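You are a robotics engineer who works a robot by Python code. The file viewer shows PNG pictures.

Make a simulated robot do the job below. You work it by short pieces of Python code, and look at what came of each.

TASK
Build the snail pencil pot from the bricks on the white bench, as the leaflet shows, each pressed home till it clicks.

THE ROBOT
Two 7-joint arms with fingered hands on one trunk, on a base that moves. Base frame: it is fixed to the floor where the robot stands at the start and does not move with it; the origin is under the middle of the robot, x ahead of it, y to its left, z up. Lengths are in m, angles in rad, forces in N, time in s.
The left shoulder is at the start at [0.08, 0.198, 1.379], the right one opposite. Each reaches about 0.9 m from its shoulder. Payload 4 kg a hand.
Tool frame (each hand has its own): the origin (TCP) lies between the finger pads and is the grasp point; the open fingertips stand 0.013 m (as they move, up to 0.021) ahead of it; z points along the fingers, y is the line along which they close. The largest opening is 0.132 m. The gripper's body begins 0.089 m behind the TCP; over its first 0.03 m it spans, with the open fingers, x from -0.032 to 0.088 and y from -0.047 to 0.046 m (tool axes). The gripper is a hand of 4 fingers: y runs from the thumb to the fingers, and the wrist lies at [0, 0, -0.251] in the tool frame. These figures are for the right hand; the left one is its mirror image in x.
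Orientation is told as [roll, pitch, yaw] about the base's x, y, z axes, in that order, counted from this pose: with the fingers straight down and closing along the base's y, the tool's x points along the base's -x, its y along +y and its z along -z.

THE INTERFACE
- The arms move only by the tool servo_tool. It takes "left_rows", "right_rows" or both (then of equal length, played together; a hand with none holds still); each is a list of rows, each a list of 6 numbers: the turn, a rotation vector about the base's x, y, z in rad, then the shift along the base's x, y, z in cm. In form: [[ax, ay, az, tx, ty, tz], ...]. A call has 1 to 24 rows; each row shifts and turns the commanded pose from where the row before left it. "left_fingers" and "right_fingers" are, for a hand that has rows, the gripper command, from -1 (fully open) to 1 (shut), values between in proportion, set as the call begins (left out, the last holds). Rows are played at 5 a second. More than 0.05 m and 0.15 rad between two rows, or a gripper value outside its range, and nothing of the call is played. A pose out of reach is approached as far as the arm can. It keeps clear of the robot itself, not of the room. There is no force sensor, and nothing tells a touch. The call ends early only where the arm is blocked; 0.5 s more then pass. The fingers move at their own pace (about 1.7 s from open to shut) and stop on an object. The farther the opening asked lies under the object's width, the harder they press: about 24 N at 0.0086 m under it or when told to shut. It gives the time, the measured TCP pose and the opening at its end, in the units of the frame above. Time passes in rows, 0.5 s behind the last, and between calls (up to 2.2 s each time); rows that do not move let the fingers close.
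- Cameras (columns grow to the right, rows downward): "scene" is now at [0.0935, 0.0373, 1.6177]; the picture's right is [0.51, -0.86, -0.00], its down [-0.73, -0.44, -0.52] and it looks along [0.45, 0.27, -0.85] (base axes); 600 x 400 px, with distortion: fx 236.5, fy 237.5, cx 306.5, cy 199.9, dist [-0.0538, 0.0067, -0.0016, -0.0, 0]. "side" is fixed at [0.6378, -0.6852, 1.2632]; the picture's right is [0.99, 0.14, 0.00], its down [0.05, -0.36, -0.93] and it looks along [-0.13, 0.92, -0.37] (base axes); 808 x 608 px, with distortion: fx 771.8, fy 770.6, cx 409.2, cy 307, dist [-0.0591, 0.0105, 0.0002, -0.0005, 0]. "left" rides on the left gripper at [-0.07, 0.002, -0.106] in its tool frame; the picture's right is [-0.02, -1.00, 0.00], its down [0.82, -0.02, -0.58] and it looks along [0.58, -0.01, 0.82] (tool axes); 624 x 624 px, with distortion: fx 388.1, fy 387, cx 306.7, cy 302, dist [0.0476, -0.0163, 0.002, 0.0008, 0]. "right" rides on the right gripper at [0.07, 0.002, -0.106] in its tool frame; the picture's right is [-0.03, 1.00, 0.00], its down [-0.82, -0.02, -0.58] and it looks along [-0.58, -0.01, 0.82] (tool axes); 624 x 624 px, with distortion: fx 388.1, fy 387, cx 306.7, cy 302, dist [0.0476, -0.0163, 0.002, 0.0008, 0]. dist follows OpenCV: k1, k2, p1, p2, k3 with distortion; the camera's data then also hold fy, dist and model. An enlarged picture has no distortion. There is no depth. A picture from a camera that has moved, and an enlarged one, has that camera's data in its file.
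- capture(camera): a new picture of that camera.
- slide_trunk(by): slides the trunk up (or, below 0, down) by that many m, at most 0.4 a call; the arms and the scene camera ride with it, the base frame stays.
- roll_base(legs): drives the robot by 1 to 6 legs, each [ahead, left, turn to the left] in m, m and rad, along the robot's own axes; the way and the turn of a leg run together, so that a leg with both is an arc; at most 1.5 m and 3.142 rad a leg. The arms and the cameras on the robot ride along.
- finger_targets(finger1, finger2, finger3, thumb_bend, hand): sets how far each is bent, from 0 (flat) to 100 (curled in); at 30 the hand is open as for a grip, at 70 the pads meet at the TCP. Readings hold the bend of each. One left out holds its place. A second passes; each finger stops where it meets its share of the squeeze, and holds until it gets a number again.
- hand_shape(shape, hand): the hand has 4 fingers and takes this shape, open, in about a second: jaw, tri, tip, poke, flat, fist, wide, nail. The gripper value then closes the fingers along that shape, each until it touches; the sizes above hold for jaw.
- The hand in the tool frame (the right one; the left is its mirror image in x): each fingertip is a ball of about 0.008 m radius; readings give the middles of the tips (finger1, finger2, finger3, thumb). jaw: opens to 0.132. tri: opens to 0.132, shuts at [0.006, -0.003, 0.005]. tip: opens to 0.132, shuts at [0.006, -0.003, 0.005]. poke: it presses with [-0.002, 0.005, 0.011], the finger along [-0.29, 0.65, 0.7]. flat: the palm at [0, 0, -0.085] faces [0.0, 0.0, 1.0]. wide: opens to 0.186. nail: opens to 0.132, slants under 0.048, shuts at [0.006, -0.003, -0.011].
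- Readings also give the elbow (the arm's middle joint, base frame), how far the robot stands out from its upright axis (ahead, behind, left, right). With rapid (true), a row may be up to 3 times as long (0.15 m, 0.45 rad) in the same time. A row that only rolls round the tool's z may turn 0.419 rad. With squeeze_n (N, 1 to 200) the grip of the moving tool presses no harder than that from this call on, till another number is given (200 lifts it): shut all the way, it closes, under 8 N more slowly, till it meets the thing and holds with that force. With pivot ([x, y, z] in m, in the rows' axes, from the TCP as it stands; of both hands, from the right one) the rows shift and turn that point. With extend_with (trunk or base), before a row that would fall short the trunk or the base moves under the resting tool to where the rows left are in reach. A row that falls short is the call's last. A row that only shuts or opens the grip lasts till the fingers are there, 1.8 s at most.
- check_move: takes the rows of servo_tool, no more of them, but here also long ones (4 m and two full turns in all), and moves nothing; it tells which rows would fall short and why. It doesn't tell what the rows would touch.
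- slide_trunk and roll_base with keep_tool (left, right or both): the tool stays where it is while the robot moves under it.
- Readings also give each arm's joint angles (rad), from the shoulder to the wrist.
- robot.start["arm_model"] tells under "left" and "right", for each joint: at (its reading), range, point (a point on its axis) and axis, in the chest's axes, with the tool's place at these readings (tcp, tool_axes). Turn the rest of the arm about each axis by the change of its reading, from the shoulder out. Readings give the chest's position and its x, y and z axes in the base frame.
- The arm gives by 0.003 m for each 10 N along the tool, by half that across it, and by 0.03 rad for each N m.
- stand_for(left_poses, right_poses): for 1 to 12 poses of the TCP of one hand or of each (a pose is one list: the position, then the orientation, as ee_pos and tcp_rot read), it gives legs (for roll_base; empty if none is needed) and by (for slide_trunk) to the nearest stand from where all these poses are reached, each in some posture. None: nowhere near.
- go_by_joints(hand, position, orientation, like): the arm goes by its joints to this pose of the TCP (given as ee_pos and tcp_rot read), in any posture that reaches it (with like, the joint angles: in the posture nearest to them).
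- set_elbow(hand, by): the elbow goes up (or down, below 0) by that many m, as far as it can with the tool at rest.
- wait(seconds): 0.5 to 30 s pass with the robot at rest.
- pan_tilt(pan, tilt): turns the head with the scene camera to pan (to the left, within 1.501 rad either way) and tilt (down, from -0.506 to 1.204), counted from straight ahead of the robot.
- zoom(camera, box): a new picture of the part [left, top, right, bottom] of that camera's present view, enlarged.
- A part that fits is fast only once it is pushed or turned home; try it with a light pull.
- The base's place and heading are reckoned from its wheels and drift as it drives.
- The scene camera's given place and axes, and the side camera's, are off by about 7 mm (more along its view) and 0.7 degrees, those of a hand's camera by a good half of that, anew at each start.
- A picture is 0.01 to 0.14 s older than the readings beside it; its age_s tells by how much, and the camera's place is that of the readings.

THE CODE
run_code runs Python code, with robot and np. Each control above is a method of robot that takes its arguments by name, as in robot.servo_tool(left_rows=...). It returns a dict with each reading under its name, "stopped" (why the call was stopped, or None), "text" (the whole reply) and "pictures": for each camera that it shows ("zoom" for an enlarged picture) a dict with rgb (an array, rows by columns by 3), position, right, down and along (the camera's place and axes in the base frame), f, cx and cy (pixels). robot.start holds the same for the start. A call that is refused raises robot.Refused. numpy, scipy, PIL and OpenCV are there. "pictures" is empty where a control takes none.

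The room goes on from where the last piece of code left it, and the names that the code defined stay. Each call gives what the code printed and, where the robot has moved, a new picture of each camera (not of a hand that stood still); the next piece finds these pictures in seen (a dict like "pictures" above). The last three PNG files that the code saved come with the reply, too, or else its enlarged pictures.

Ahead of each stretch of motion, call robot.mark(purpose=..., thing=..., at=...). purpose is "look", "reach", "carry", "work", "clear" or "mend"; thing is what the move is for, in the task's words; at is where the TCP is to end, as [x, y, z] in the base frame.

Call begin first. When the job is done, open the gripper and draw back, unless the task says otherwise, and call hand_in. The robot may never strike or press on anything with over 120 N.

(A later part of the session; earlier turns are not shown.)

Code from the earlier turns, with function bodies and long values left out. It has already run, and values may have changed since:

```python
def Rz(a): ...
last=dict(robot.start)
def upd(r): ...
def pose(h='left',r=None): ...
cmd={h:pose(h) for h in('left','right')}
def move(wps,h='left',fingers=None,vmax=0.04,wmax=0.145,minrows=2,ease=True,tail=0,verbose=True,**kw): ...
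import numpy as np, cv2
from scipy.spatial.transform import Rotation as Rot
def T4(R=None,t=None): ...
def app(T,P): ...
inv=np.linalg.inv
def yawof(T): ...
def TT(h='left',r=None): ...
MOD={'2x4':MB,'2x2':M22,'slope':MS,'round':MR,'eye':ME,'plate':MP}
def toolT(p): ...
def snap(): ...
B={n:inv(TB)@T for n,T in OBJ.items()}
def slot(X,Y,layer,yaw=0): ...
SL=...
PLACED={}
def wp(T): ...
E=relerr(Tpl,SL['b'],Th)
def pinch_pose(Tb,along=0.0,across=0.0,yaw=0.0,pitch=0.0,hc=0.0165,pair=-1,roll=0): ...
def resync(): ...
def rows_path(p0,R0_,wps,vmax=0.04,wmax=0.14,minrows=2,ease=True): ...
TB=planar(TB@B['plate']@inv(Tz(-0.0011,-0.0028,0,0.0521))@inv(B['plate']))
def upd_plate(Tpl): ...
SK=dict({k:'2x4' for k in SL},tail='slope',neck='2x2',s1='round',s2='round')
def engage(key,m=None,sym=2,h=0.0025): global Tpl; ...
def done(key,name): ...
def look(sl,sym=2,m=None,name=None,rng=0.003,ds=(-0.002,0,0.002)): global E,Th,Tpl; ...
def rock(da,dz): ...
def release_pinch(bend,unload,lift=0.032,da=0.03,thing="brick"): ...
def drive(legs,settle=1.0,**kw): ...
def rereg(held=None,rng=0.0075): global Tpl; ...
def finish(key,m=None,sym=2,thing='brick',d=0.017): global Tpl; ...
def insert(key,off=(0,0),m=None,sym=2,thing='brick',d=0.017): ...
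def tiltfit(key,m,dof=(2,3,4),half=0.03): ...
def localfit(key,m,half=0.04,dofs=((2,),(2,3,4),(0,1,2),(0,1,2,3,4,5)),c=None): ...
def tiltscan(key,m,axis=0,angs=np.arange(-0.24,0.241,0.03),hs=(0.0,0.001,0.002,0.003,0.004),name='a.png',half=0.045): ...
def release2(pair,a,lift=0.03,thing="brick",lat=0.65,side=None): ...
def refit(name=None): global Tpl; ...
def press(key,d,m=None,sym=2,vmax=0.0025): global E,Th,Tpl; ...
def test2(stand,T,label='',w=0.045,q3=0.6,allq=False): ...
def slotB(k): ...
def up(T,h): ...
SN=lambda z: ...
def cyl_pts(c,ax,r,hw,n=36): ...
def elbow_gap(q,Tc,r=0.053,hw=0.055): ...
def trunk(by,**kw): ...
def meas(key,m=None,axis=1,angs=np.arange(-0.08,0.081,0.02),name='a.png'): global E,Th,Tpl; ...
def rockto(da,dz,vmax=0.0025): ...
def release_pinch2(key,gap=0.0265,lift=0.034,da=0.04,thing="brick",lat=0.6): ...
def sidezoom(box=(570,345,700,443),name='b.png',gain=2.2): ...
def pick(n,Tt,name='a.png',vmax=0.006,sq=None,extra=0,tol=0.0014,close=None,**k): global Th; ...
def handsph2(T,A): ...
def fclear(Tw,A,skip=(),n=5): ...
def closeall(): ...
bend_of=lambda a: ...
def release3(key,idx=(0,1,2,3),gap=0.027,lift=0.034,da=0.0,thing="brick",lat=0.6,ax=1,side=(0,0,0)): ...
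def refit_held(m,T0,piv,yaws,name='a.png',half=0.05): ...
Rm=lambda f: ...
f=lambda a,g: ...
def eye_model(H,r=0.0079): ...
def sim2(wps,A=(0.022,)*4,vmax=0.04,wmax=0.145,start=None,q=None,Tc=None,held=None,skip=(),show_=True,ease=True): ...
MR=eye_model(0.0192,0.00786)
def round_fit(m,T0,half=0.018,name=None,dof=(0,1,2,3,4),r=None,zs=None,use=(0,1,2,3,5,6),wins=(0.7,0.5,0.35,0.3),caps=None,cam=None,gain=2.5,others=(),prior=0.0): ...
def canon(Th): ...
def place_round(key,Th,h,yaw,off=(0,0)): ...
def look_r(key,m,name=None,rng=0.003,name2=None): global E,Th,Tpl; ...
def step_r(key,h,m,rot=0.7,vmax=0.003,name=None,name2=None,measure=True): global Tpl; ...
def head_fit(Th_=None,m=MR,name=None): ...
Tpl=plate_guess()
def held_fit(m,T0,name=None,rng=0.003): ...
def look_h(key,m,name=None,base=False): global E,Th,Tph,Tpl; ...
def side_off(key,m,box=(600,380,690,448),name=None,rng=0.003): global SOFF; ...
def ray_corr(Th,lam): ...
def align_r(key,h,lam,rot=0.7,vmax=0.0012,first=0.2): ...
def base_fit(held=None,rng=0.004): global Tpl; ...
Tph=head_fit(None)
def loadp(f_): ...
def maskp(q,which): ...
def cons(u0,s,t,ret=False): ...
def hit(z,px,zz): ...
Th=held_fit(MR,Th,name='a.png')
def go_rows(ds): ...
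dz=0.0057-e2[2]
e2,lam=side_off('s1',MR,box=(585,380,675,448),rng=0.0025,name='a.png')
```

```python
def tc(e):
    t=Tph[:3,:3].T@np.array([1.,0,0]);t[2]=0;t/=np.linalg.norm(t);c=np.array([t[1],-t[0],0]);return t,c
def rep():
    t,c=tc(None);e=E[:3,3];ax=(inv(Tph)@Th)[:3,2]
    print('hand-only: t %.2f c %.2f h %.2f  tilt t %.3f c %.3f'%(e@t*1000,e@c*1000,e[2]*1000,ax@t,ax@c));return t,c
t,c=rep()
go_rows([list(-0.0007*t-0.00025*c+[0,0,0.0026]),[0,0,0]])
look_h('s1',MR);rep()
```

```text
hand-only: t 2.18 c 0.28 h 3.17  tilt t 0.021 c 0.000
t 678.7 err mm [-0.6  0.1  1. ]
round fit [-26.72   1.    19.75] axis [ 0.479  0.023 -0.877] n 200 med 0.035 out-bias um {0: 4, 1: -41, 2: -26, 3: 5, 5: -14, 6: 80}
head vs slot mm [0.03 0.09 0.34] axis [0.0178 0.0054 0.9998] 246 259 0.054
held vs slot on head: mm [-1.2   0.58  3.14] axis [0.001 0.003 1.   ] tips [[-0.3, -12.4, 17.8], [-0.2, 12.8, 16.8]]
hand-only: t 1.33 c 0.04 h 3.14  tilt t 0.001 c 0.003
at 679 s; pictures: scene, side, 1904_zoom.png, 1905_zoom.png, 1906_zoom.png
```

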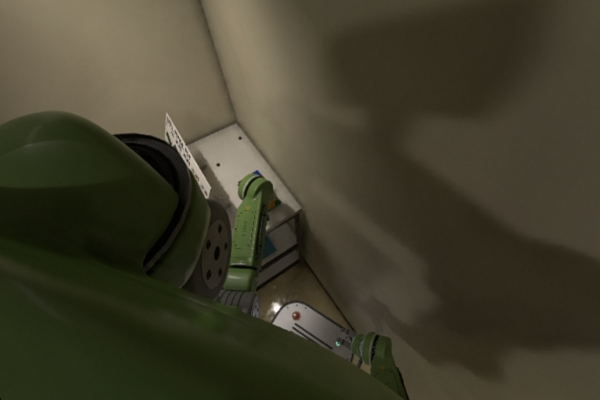

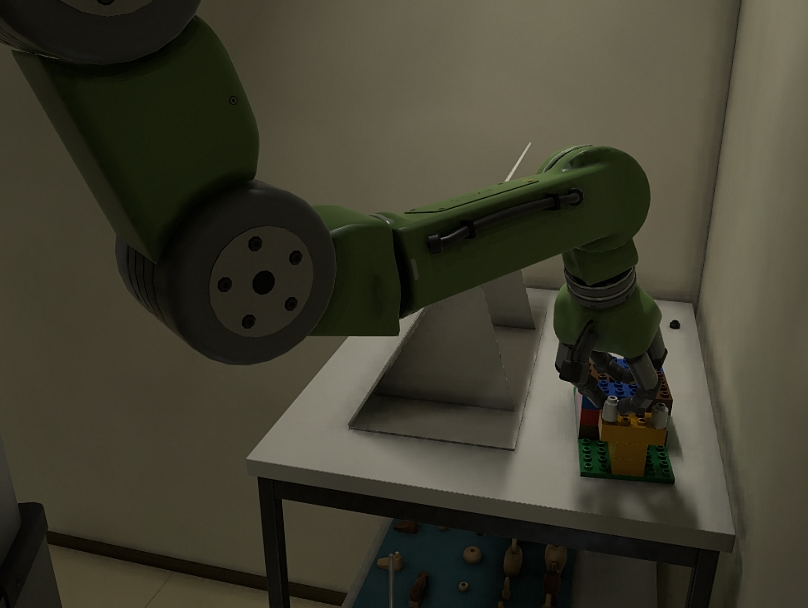

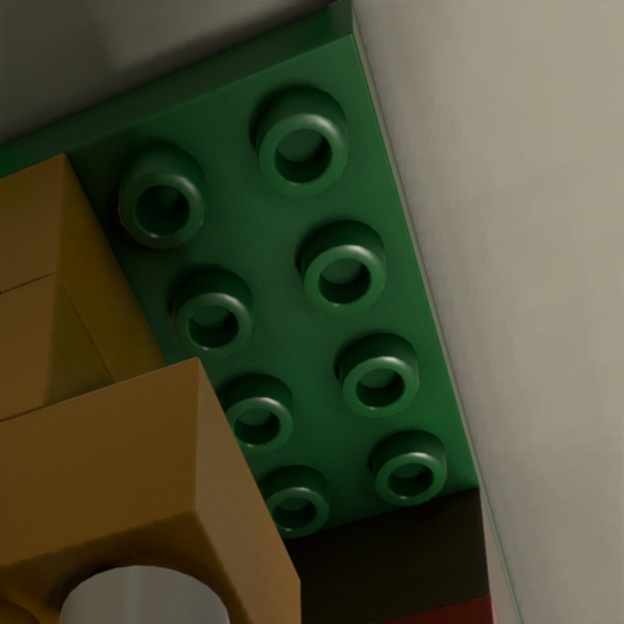

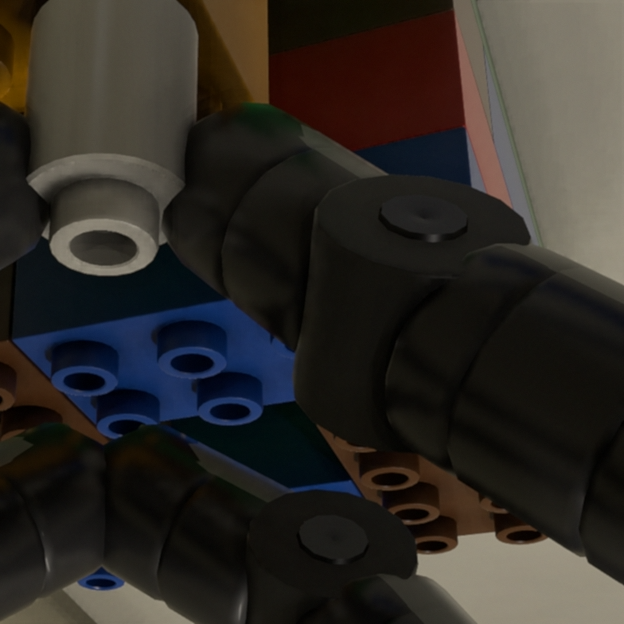

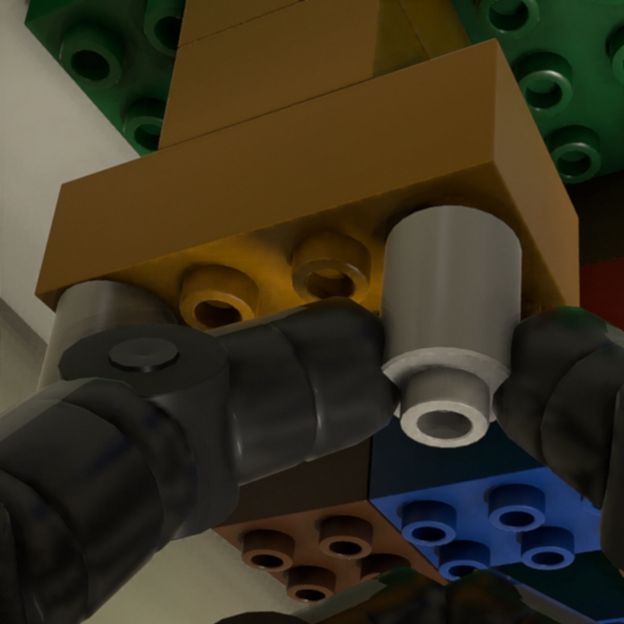

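```python
sidezoom((575,385,690,490),gain=2.0)
sidezoom((598,428,660,480),name='a.png',gain=2.0)
Tw=inv(TB)@TT()@Tpl;print(np.round(Tw[:3,3],4),np.round(Tw[:3,2],4),np.round(app(Tw,[0.096,0,0]),4), np.round(Tpl[:3,3]*1000,2))
```

```text
[0.3925 0.1639 0.8002] [0.0007 0.0062 1.    ] [0.403  0.0685 0.8008] [ 17.33 -15.27 122.7 ]
at 679 s; pictures: b.png, a.png
```

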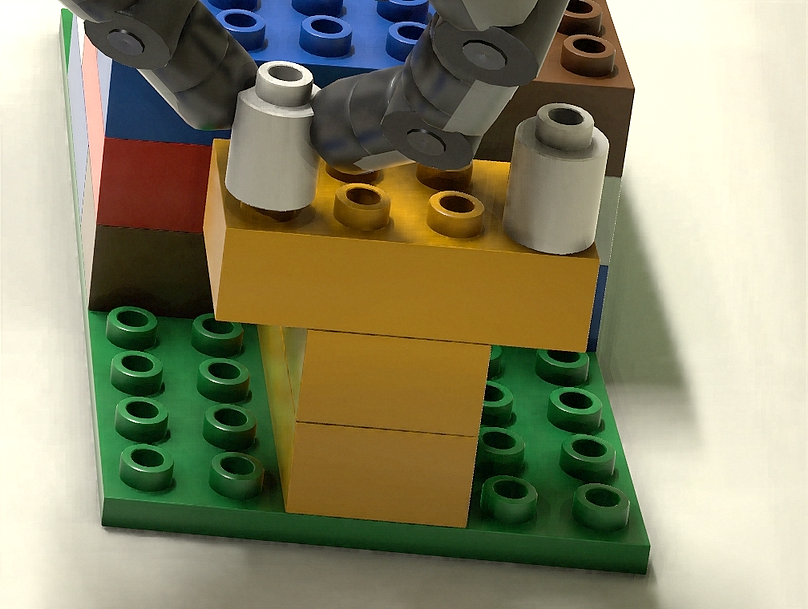

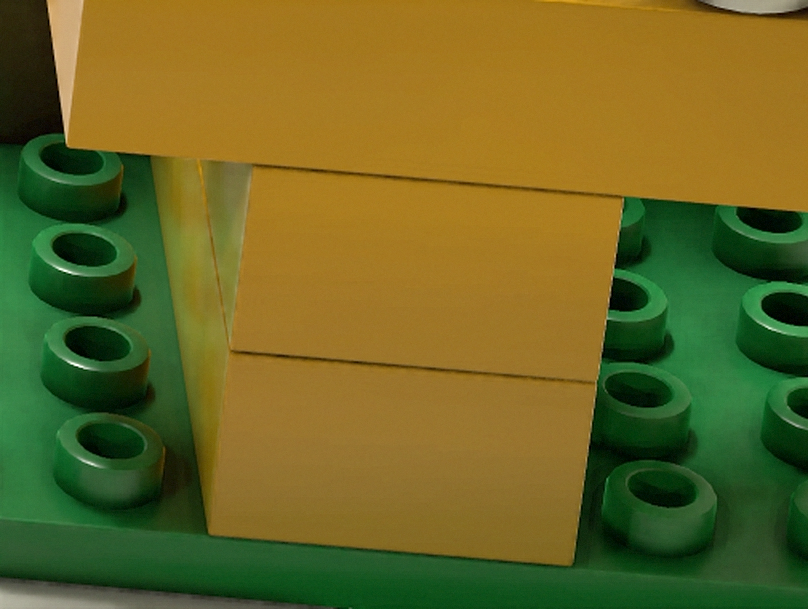

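```python
look_h('s1',MR);rep();e2,lam=side_off('s1',MR,box=(585,380,675,448),rng=0.003,name='a.png')
print(np.round(Tpl[:3,3]*1000,2),seen['left']['age_s'],toolT(seen['left'])[:3,3]-cmd['left'][0])
```

```text
round fit [-26.72   1.    19.75] axis [ 0.479  0.023 -0.877] n 200 med 0.033 out-bias um {0: 4, 1: -42, 2: -27, 3: 3, 5: -13, 6: 81}
head vs slot mm [-0.02  0.12  0.33] axis [0.0176 0.0051 0.9998] 251 259 0.051
held vs slot on head: mm [-1.17  0.58  3.16] axis [0.001 0.004 1.   ] tips [[-0.3, -12.4, 17.8], [-0.2, 12.8, 16.7]]
hand-only: t 1.31 c 0.04 h 3.16  tilt t 0.001 c 0.004
round fit [746.56  18.22 872.58] axis [ 0.014 -0.025  1.   ] n 204 med 0.062 out-bias um {0: 13, 1: -32, 2: -61, 3: -31, 5: -211, 6: -28}
side: shift [-0.5  3. ] 0.64 427 0.056 seen off (right,up) mm [-0.4   0.22] depth corr mm -1.49 rest [-0.09 -0.09] => offset [-0.16  0.11  4.14]
[ 17.31 -15.26 122.68] 0.122 [-0.0028  0.0008 -0.    ]
at 679 s; pictures: a.png
```

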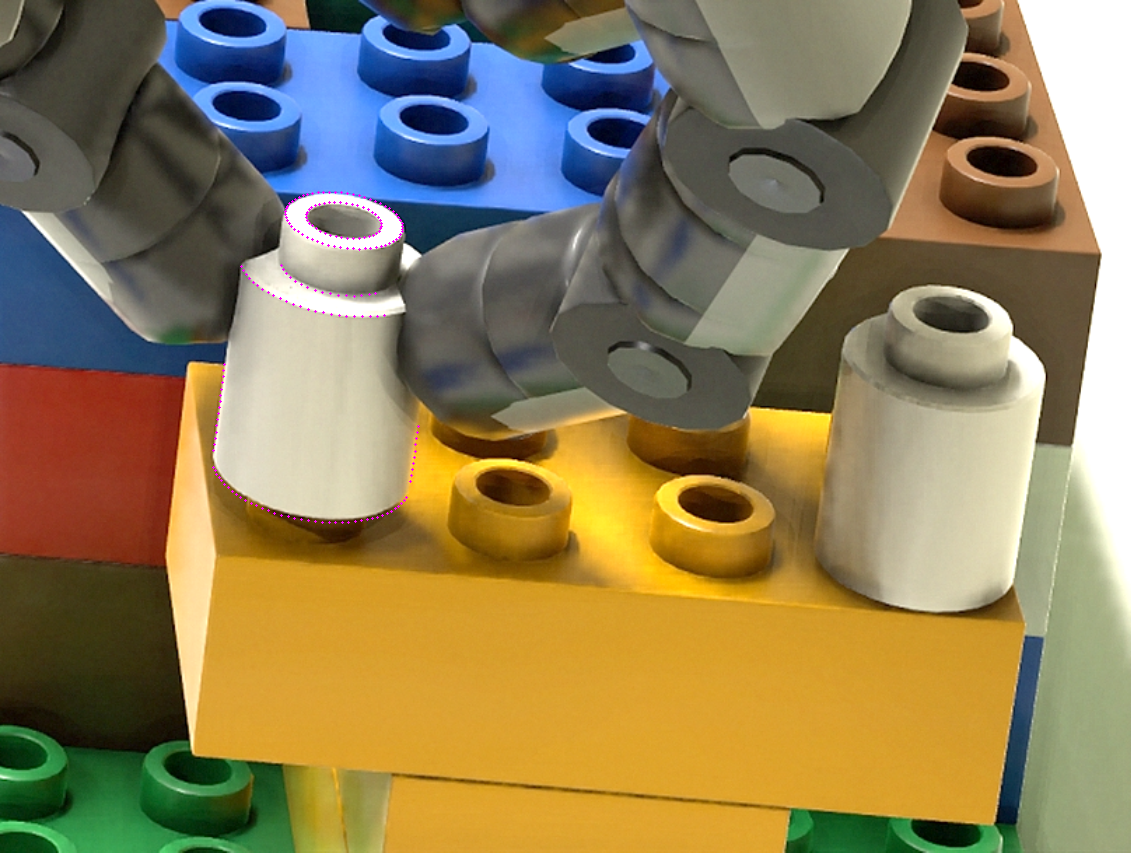

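```python
r=upd(robot.wait(seconds=0.5));print(r['time'],np.round((pose()[0]-cmd['left'][0])*1000,1),r['left_joint angles'],r['chest position'],r['left_fingertips'])
look_h('s1',MR);rep();print(np.round(Tpl[:3,3]*1000,2))
```

```text
679.2 [-0.6  0.3  1.3] [0.503, -0.67, 0.829, 1.499, 0.236, -1.388, -0.829] [0.4873, -0.477, 1.4192] [[-0.0184, 0.0138, 0.0043], [0.018, 0.005, 0.0052], [0.0177, -0.004, 0.0063], [-0.0189, -0.0114, 0.0046]]
round fit [-26.79   1.    19.7 ] axis [ 0.483  0.023 -0.875] n 201 med 0.035 out-bias um {0: 4, 1: -47, 2: -10, 3: 4, 5: -13, 6: 80}
head vs slot mm [-0.02  0.1   0.29] axis [0.0186 0.0049 0.9998] 275 284 0.055
held vs slot on head: mm [-1.51  0.93  4.64] axis [-0.002  0.004  1.   ] tips [[-0.2, -12.4, 17.8], [-0.2, 12.8, 16.7]]
hand-only: t 1.75 c 0.22 h 4.64  tilt t 0.003 c 0.003
[ 15.93 -15.48 123.77]
at 679 s; pictures: scene, side, 1925_zoom.png, 1926_zoom.png, 1927_zoom.png
```

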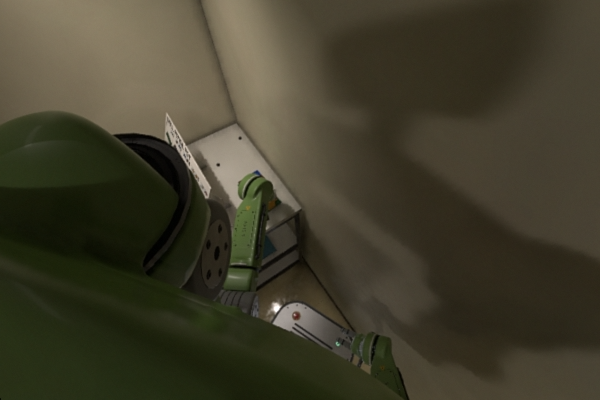

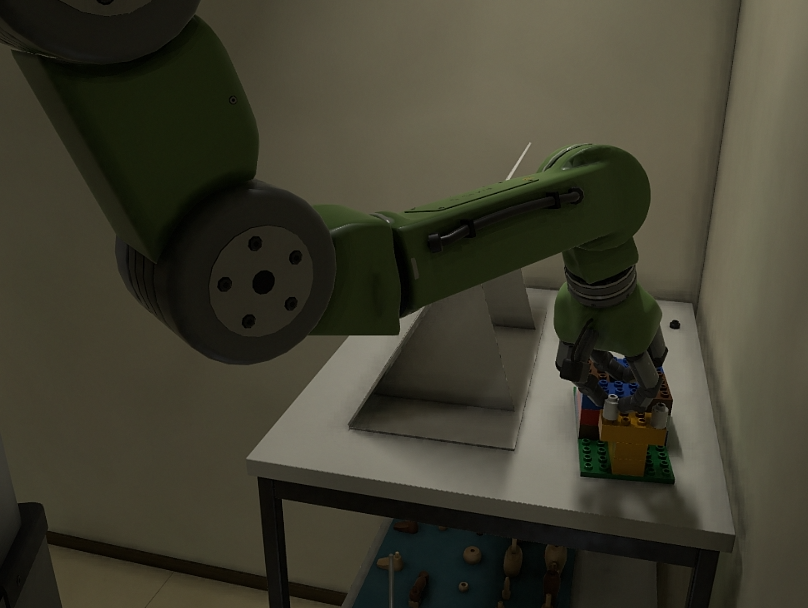

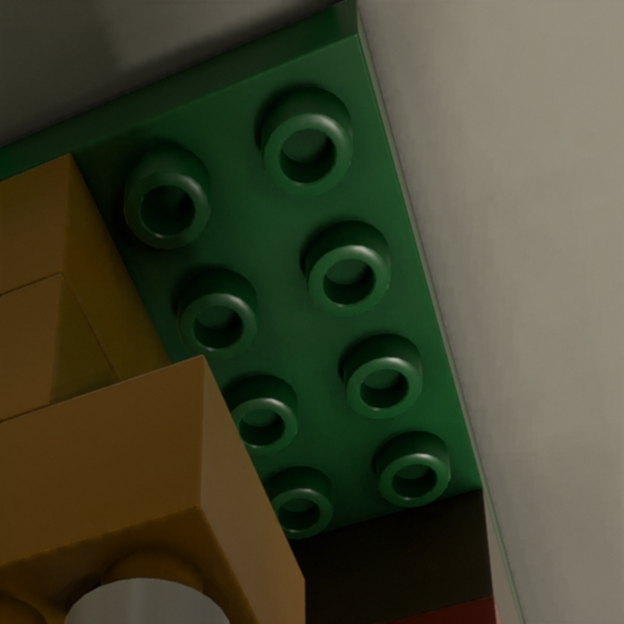

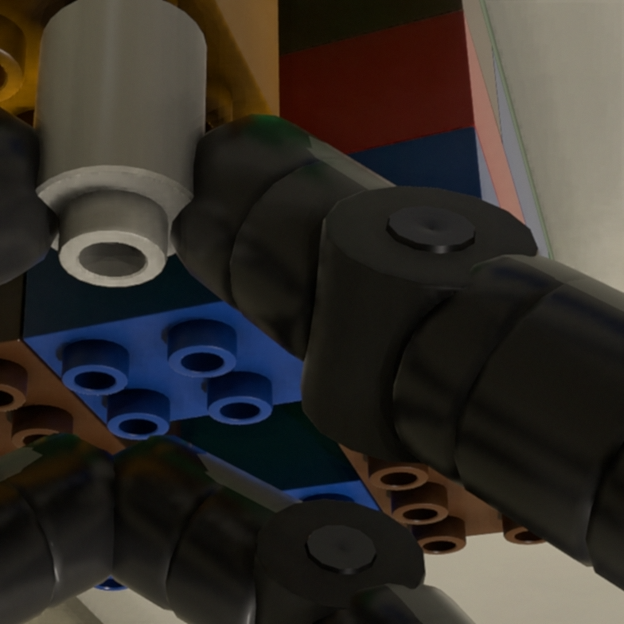

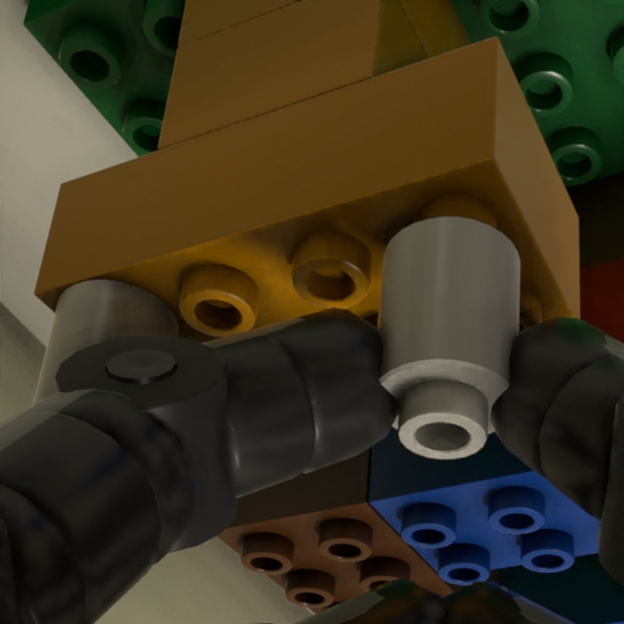

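```python
t,c=rep();Z=[0,0,0]
go_rows([list(-0.0004*t-0.0002*c+[0,0,-0.0004]),[0,0,-0.001],[0,0,-0.0012],[0,0,-0.0012],[0,0,-0.0012],Z,Z,Z])
look_h('s1',MR);rep();sidezoom((575,385,690,490),gain=2.0)
```

```text
hand-only: t 1.75 c 0.22 h 4.64  tilt t 0.003 c 0.003
t 680.9 err mm [-1.2 -0.8  2.8]
round fit [-26.98   0.76  19.25] axis [ 0.506  0.036 -0.862] n 201 med 0.04 out-bias um {0: 5, 1: -49, 2: -58, 3: 5, 5: -18, 6: 89}
head vs slot mm [ 0.07 -0.05  0.44] axis [ 0.0203 -0.0007  0.9998] 221 231 0.043
held vs slot on head: mm [-1.37  0.71  0.99] axis [-0.022  0.034  0.999] tips [[-0.4, -12.4, 17.7], [-0.2, 12.8, 16.3]]
hand-only: t 1.54 c 0.07 h 0.99  tilt t 0.034 c 0.021
at 681 s; pictures: scene, left, side, b.png
```

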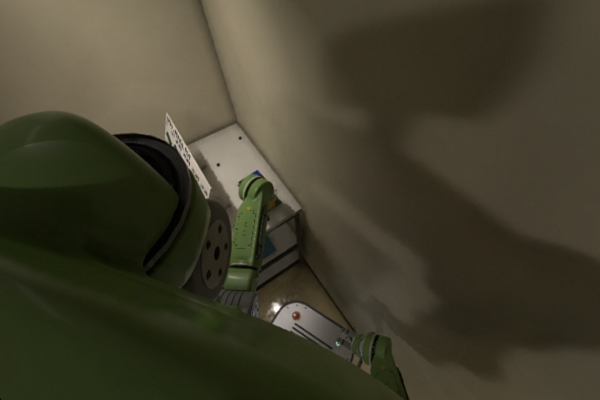

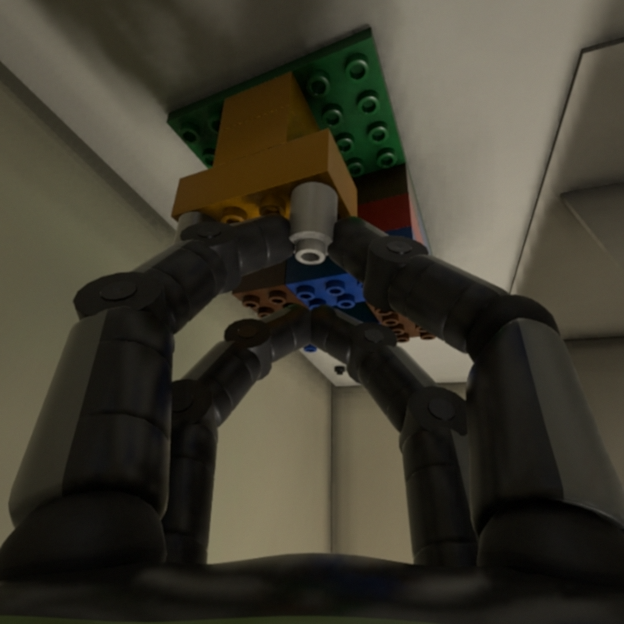

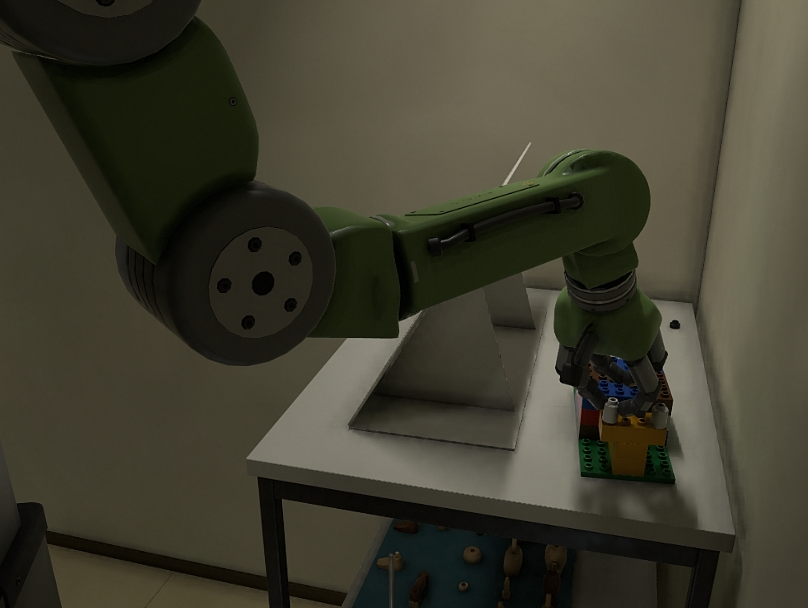

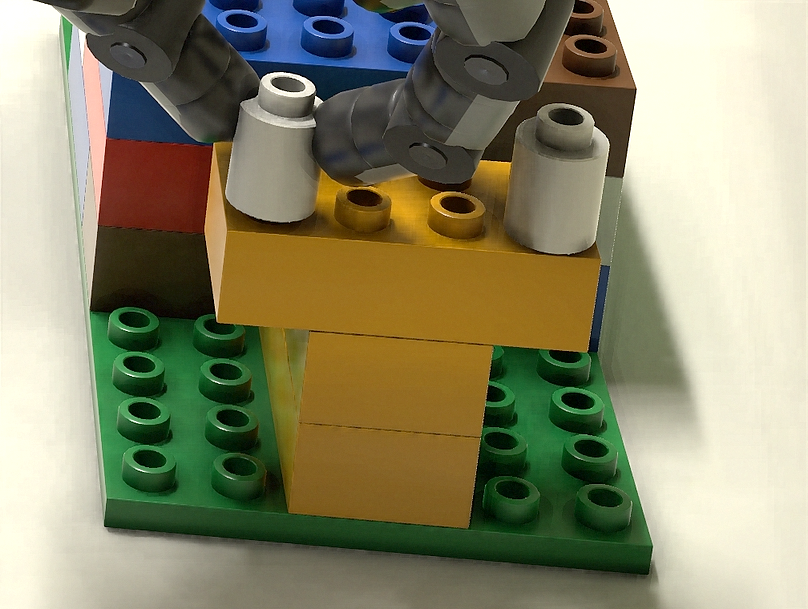

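```python
go_rows([list(-0.0002*t-0.0002*c+[0,0,-0.0015]),[0,0,-0.0015],[0,0,-0.0016],Z,Z,Z])
look_h('s1',MR,name='a.png');rep();sidezoom((575,385,690,490),gain=2.0)
```

```text
t 682.2 err mm [0.6 0.9 4.2]
round fit [-26.46   0.88  19.14] axis [ 0.476  0.029 -0.879] n 197 med 0.034 out-bias um {0: 11, 1: -49, 2: -26, 3: 3, 5: -10, 6: 78}
head vs slot mm [ 0.06 -0.05  0.43] axis [ 0.0193 -0.0018  0.9998] 186 196 0.032
held vs slot on head: mm [-1.38  0.68 -0.81] axis [0.008 0.012 1.   ] tips [[-0.2, -12.4, 17.3], [-0.6, 12.6, 16.8]]
hand-only: t 1.53 c 0.04 h -0.81  tilt t -0.003 c 0.014
at 682 s; pictures: scene, side, a.png, b.png
```

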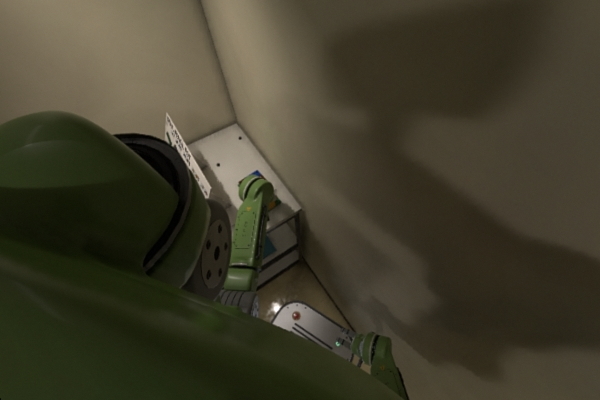

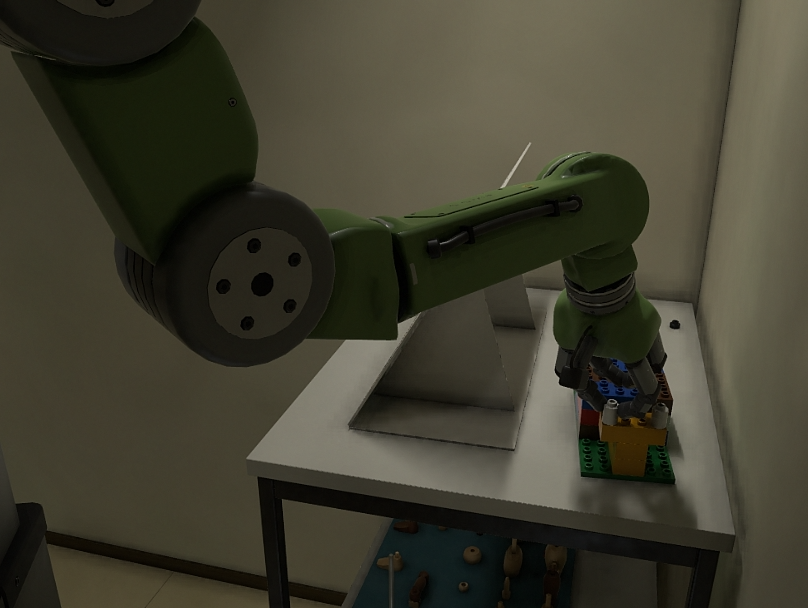

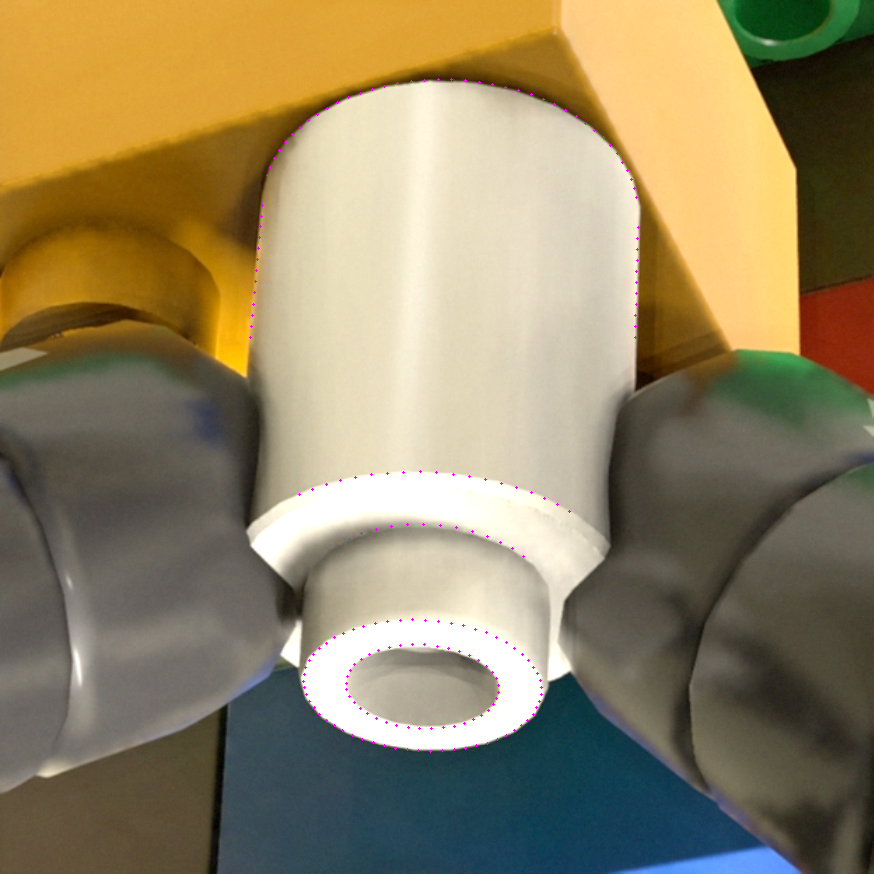

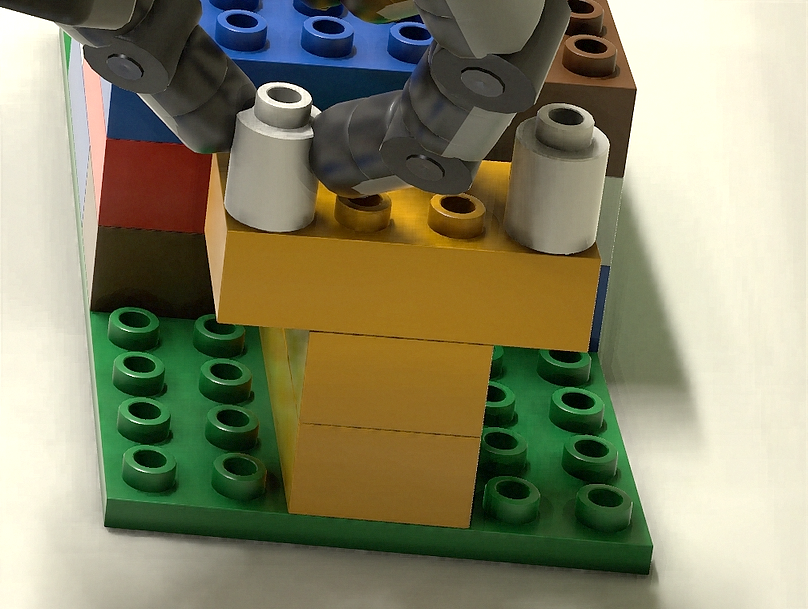

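```python
p,R=cmd['left']
robot.mark(purpose="clear",thing="white round brick",at=[float(x) for x in p+[0,0,0.025]])
go_rows([[0,0,0.0028]])
r=upd(robot.finger_targets(hand='left',finger1=bend_of(0.0195),thumb_bend=bend_of(0.0195)));print(r['time'],r['left_fingertips'],r['left_bend'])
p,R=cmd['left'];move([(p+[0,0,0.024],None)],vmax=0.008,tail=2)
done('s1','round1');snap()
base_fit();Tph=head_fit(None,name='a.png')
for k in('s1','s2'):
    try:
        T=held_fit(MR,Tph@SL[k]);Eh=inv(Tph)@T;print(k,'on head',np.round((Eh[:3,3]-SL[k][:3,3])*1000,2),np.round(Eh[:3,2],3))
    except Exception as ex:print(k,ex)
sidezoom((585,385,685,484),gain=2.0)
```

```text
t 682.8 err mm [0.7 0.8 1.8]
683.9 [[-0.0189, 0.0198, 0.0052], [0.018, 0.005, 0.0052], [0.0177, -0.004, 0.0063], [-0.0178, -0.0208, 0.0048]] [63.0, 71.0, 71.0, 62.0]
t 685.3 rows 7 pos [0.753  0.0302 0.9166] err mm [ 0.5 -0.3  1.2] rot err [ 0.0038 -0.0024 -0.0019] open 0.0247 q [0.504, -0.691, 0.867, 1.529, 0.26, -1.447, -0.817]
build fit: moved mm [ 0.23  0.41 -0.06] rot [-0.0019 -0.0049 -0.0047] 1.57 4 3058 3245 0.084 
plate at [0.3927 0.1628] -1.4655 z 0.7982
head vs slot mm [-0.1  -0.12  0.04] axis [ 0.0188 -0.006   0.9998] 385 396 0.051
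round fit [-39.24  -0.31  39.96] axis [ 0.482  0.017 -0.876] n 276 med 0.043 out-bias um {0: -10, 1: -27, 2: -147, 3: -10, 5: -18, 6: 63}
s1 on head [-1.09  0.46 -0.62] [-0.003  0.008  1.   ]
round fit [-21.33  43.93  50.57] axis [ 0.456  0.006 -0.89 ] n 178 med 0.03 out-bias um {0: 19, 1: -37, 2: -44, 3: 12, 5: -4, 6: 3}
s2 on head [-1.39  1.35 -0.9 ] [ 0.018 -0.015  1.   ]
at 685 s; pictures: scene, left, side, a.png, b.png
```

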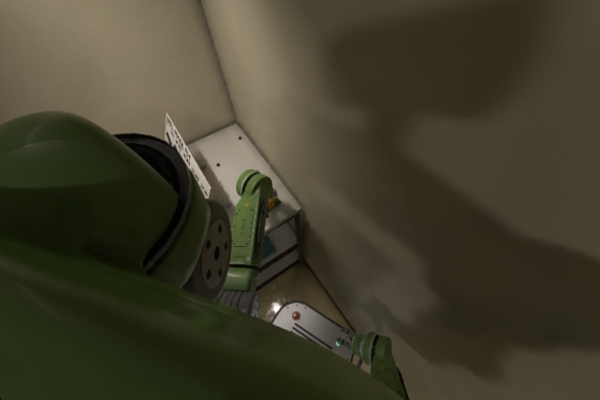

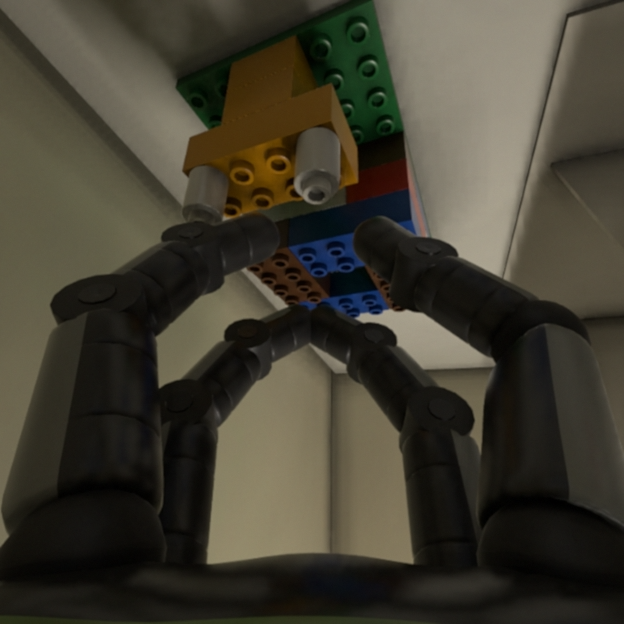

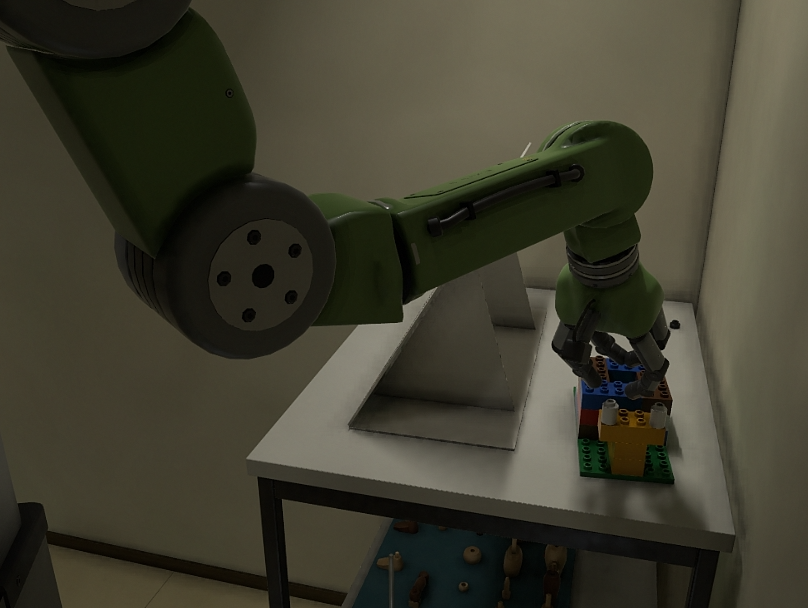

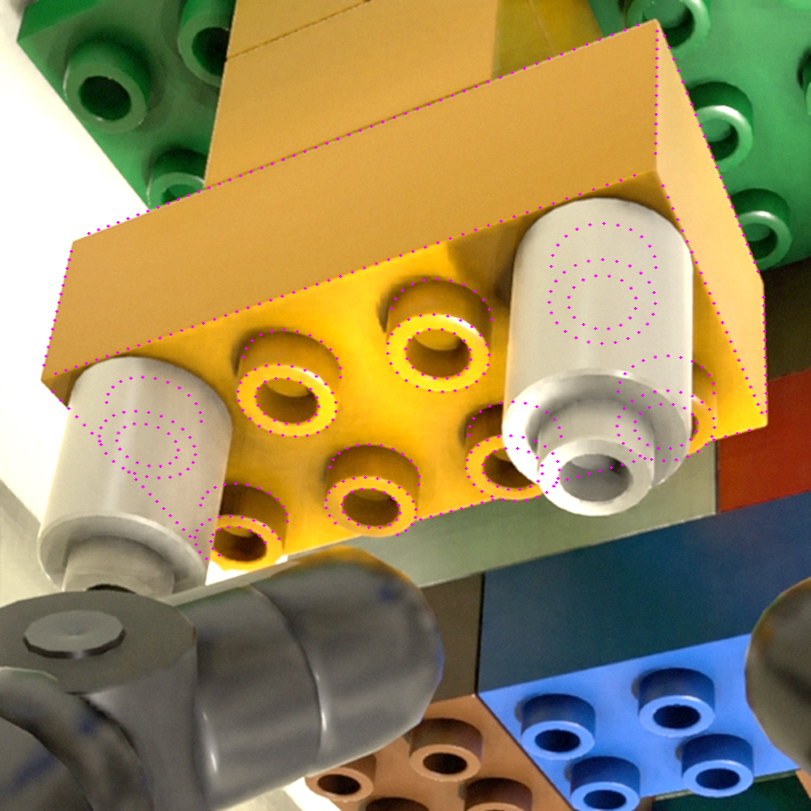

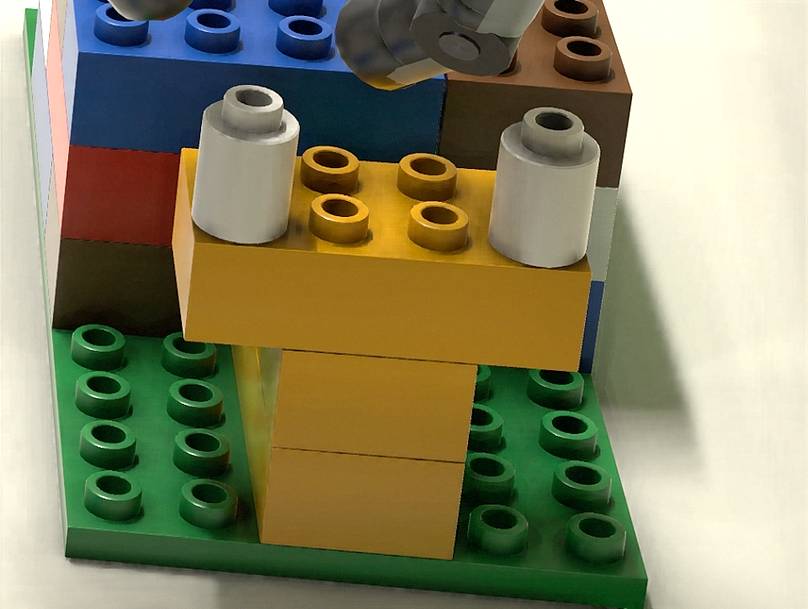

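```python
def cyl_clear(Tw,A,keys=('s1','s2')):
    P,rr=handsph2(inv(TB)@Tw,A);out={}
    for k in keys:
        if k not in PLACED:continue
        Q=app(inv(slotB(k)),P);H=MOD[SK[k]]['H'];rho=np.hypot(Q[:,0],Q[:,1])
        d1=np.hypot(np.maximum(rho-0.0079,0),np.maximum(Q[:,2]-H,0));d2=np.hypot(np.maximum(rho-0.0048,0),np.maximum(Q[:,2]-H-0.0044,0));out[k]=float(round((np.minimum(d1,d2)-rr).min()*1000,1))
    return out
Hc=B['plate']@slot(11,3,3)
Tpr=TB@pinch_pose(Hc,along=-0.0075,yaw=np.pi,pitch=0.16,hc=0.014)
print(yawof(inv(TB)@Tpr),cyl_clear(Tpr,[0.005]*4),cyl_clear(up(Tpr,-0.003),[0.005]*4));fclear(Tpr,[0.005]*4,skip=('head','s1','s2'))
resync();Thv=up(Tpr,0.012);p,R=cmd['left']
mid=Thv[:3,3].copy();mid[2]=p[2]-0.006
wps=[(mid,Thv[:3,:3]),wp(Thv)]
rows,_,_=rows_path(p,R,wps,0.008,0.09)
for i,r in enumerate(rows):
    R=Rot.from_rotvec(r[:3]).as_matrix()@R;p=p+np.array(r[3:])/100;print(i,cyl_clear(T4(R,p),[0.02,0.005,0.005,0.02]),cyl_clear(T4(R,p),[0.005]*4),end=' ');fclear(T4(R,p),[0.005]*4,skip=('s1','s2'),n=2)
sim2(wps,vmax=0.008,wmax=0.09,show_=False)
```

```text
1.6760575614511555 {'s1': 0.8, 's2': 0.8} {'s1': -0.6, 's2': -0.6}
hand clearance mm {'l': 7.3, 'j': 10.7, 'neck': 20.0, 'e': 26.1, 'g': 27.8}
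0 {'s1': 13.2, 's2': 19.6} {'s1': 7.6, 's2': 29.9} hand clearance mm {'head': 26.8, 'neck': 46.1}
1 {'s1': 11.6, 's2': 16.1} {'s1': 7.5, 's2': 26.5} hand clearance mm {'head': 26.6, 'l': 44.5}
2 {'s1': 10.3, 's2': 13.2} {'s1': 7.9, 's2': 23.4} hand clearance mm {'head': 26.4, 'l': 41.6}
3 {'s1': 9.6, 's2': 11.2} {'s1': 9.2, 's2': 20.9} hand clearance mm {'head': 26.3, 'l': 38.9}
4 {'s1': 9.3, 's2': 10.0} {'s1': 11.2, 's2': 18.8} hand clearance mm {'head': 26.2, 'l': 36.4}
5 {'s1': 9.8, 's2': 9.9} {'s1': 14.0, 's2': 17.3} hand clearance mm {'head': 26.2, 'l': 34.0}
6 {'s1': 9.2, 's2': 9.2} {'s1': 15.4, 's2': 15.4} hand clearance mm {'head': 24.5, 'l': 30.5}
7 {'s1': 4.1, 's2': 4.1} {'s1': 10.2, 's2': 10.2} hand clearance mm {'head': 16.7, 'l': 22.8}
8 {'s1': 1.8, 's2': 1.8} {'s1': 7.8, 's2': 7.8} hand clearance mm {'head': 12.8, 'l': 19.0}
at 685 s; pictures: none, as the robot has not moved
```

```python
for pit,al in ((0.06,-0.0095),(0.06,-0.011),(0.1,-0.011),(0.1,-0.012)):
    T_=TB@pinch_pose(Hc,along=al,yaw=np.pi,pitch=pit,hc=0.014)
    print(pit,al,cyl_clear(T_,[0.005]*4),cyl_clear(up(T_,-0.003),[0.005]*4),end=' ');fclear(T_,[0.005]*4,skip=('head','s1','s2'),n=2)
```

```text
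0.06 -0.0095 {'s1': 3.2, 's2': 3.2} {'s1': 2.1, 's2': 2.1} hand clearance mm {'l': 3.2, 'j': 7.5}
0.06 -0.011 {'s1': 4.5, 's2': 4.5} {'s1': 3.4, 's2': 3.4} hand clearance mm {'l': 3.0, 'j': 7.3}
0.1 -0.011 {'s1': 4.1, 's2': 4.1} {'s1': 2.9, 's2': 2.9} hand clearance mm {'l': 4.4, 'j': 8.4}
0.1 -0.012 {'s1': 4.9, 's2': 4.9} {'s1': 3.7, 's2': 3.7} hand clearance mm {'l': 4.4, 'j': 8.4}
at 685 s; pictures: none, as the robot has not moved
```

```python
Tpr=TB@pinch_pose(Hc,along=-0.0115,yaw=np.pi,pitch=0.1,hc=0.014)
Thv=up(Tpr,0.009);p,R=cmd['left'];mid=Thv[:3,3].copy();mid[2]=p[2]-0.006
wps=[(mid,Thv[:3,:3]),wp(Thv)]
robot.mark(purpose="mend",thing="yellow 2x4 brick",at=[float(x) for x in Tpr[:3,3]])
r=move(wps,fingers=1.0,vmax=0.008,wmax=0.085,tail=3)
snap();base_fit();Tph=head_fit(None,name='a.png')
print('tips on head',np.round(app(inv(Tph@slot(11,3,3)),np.array(last['left_fingertips']))*1000,1).tolist())
sidezoom((585,365,685,470),gain=2.0)
```

```text
t 688.2 rows 14 pos [0.7715 0.0524 0.8934] err mm [0.  0.5 0.6] rot err [ 0.0062  0.0048 -0.0012] open 0.0 q [0.552, -0.295, 0.967, 0.997, 0.557, -1.936, -0.244]
build fit: moved mm [-1.26 -1.23  0.37] rot [-0.001  -0.0065  0.002 ] 1.68 4 1559 1636 0.093   <<< POOR
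plate at [0.3913 0.1639] -1.4635 z 0.7987
head vs slot mm [ 0.11 -0.05  0.45] axis [ 0.0167 -0.01    0.9998] 361 386 0.062
tips on head [[-10.5, 6.4, 22.2], [-46.9, 5.8, 25.2], [-47.1, -3.4, 24.9], [-11.4, -4.6, 22.4]]
at 688 s; pictures: scene, left, side, a.png, b.png
```

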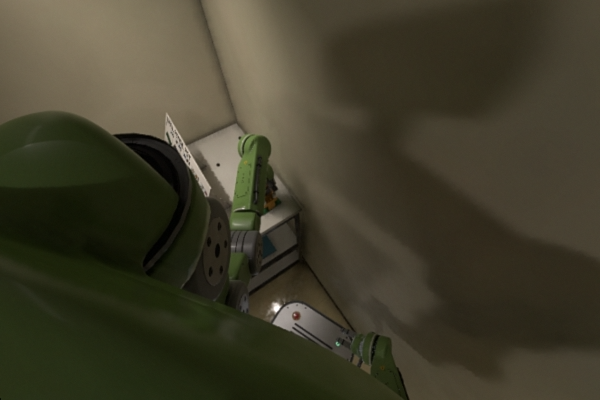

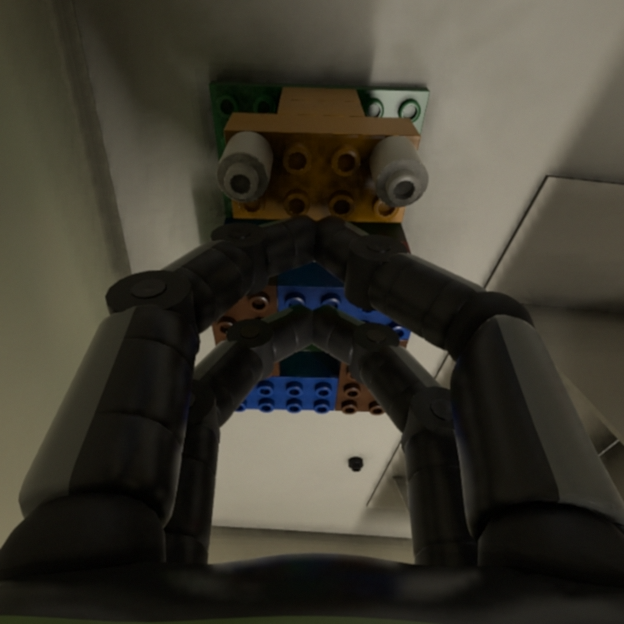

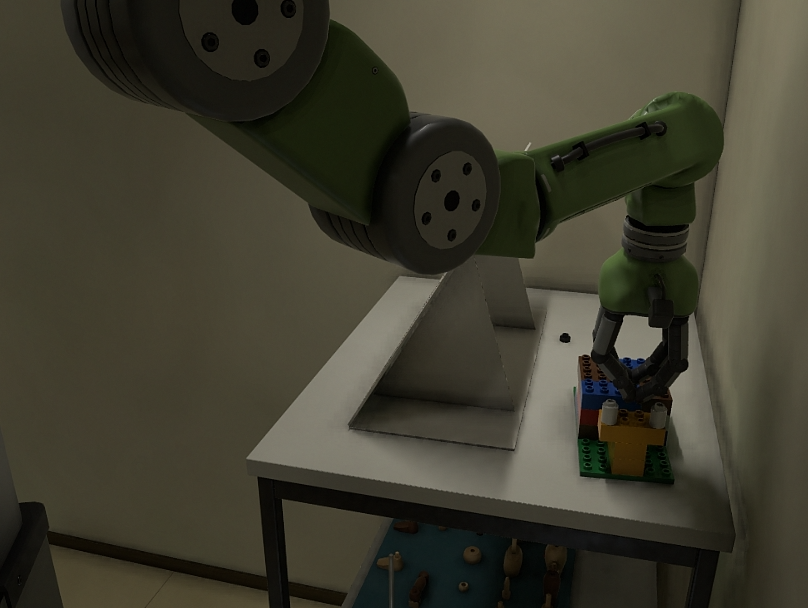

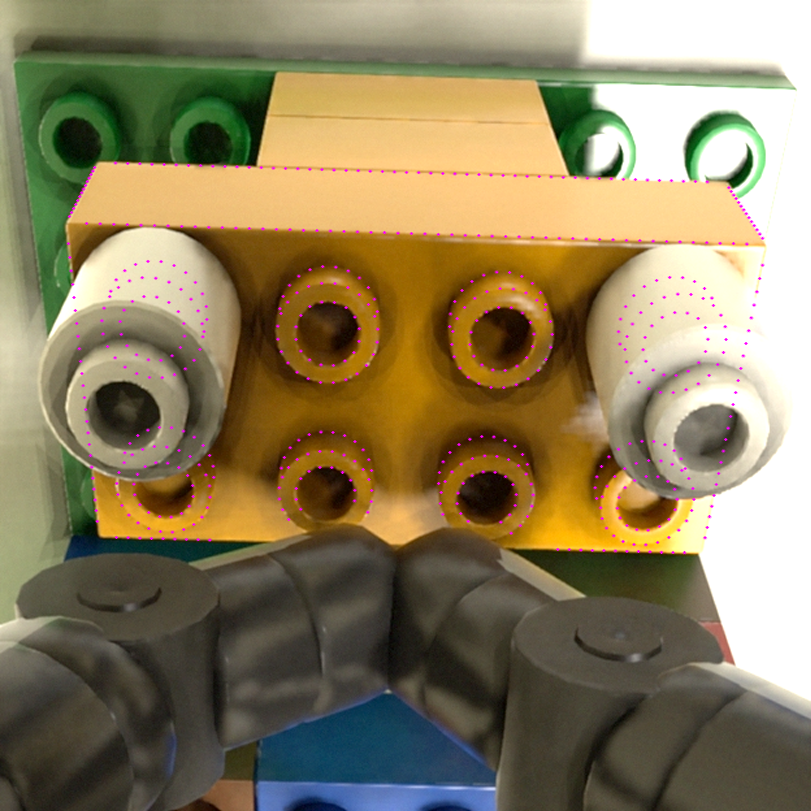

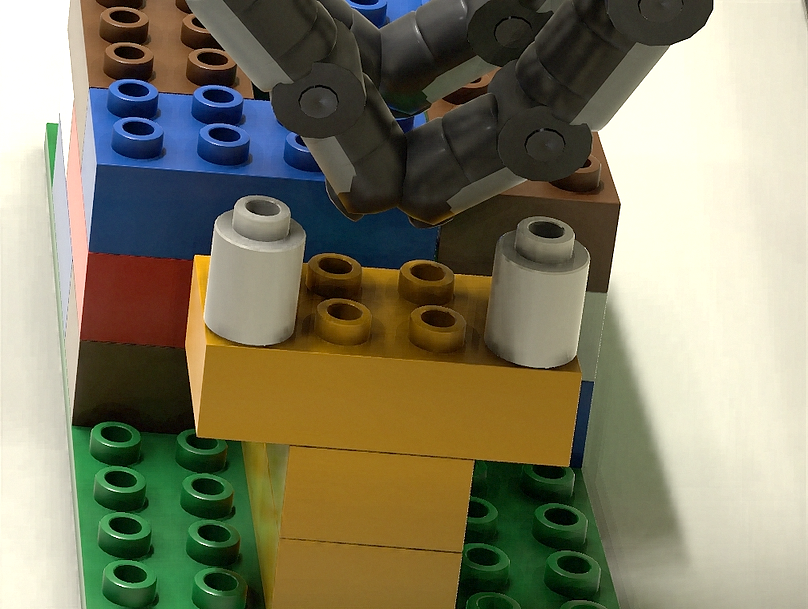

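```python
go_rows([[0.0003,-0.0004,-0.003],[0,0,-0.003],[0,0,-0.003],[0,0,-0.0025],[0,0,-0.0025],[0,0,-0.0025],[0,0,-0.002],[0,0,-0.002],Z,Z,Z])
snap();base_fit();Tph=head_fit(None,name='a.png')
print('tips on head',np.round(app(inv(Tph@slot(11,3,3)),np.array(last['left_fingertips']))*1000,1).tolist())
sidezoom((585,380,685,484),gain=2.0)
```

```text
t 690.5 err mm [ 0.1  0.5 10.5]
build fit: moved mm [0.93 0.91 0.05] rot [ 0.0037 -0.0076 -0.0006] 1.89 4 1917 1980 0.095   <<< POOR
plate at [0.3923 0.1631] -1.4642 z 0.7984
head vs slot mm [-0.04  0.09 -0.07] axis [ 0.0088 -0.0018  1.    ] 273 296 0.057
tips on head [[-10.5, 5.0, 12.5], [-46.8, 4.4, 15.9], [-47.1, -4.8, 15.4], [-10.2, -4.6, 13.6]]
at 691 s; pictures: scene, left, side, a.png, b.png
```

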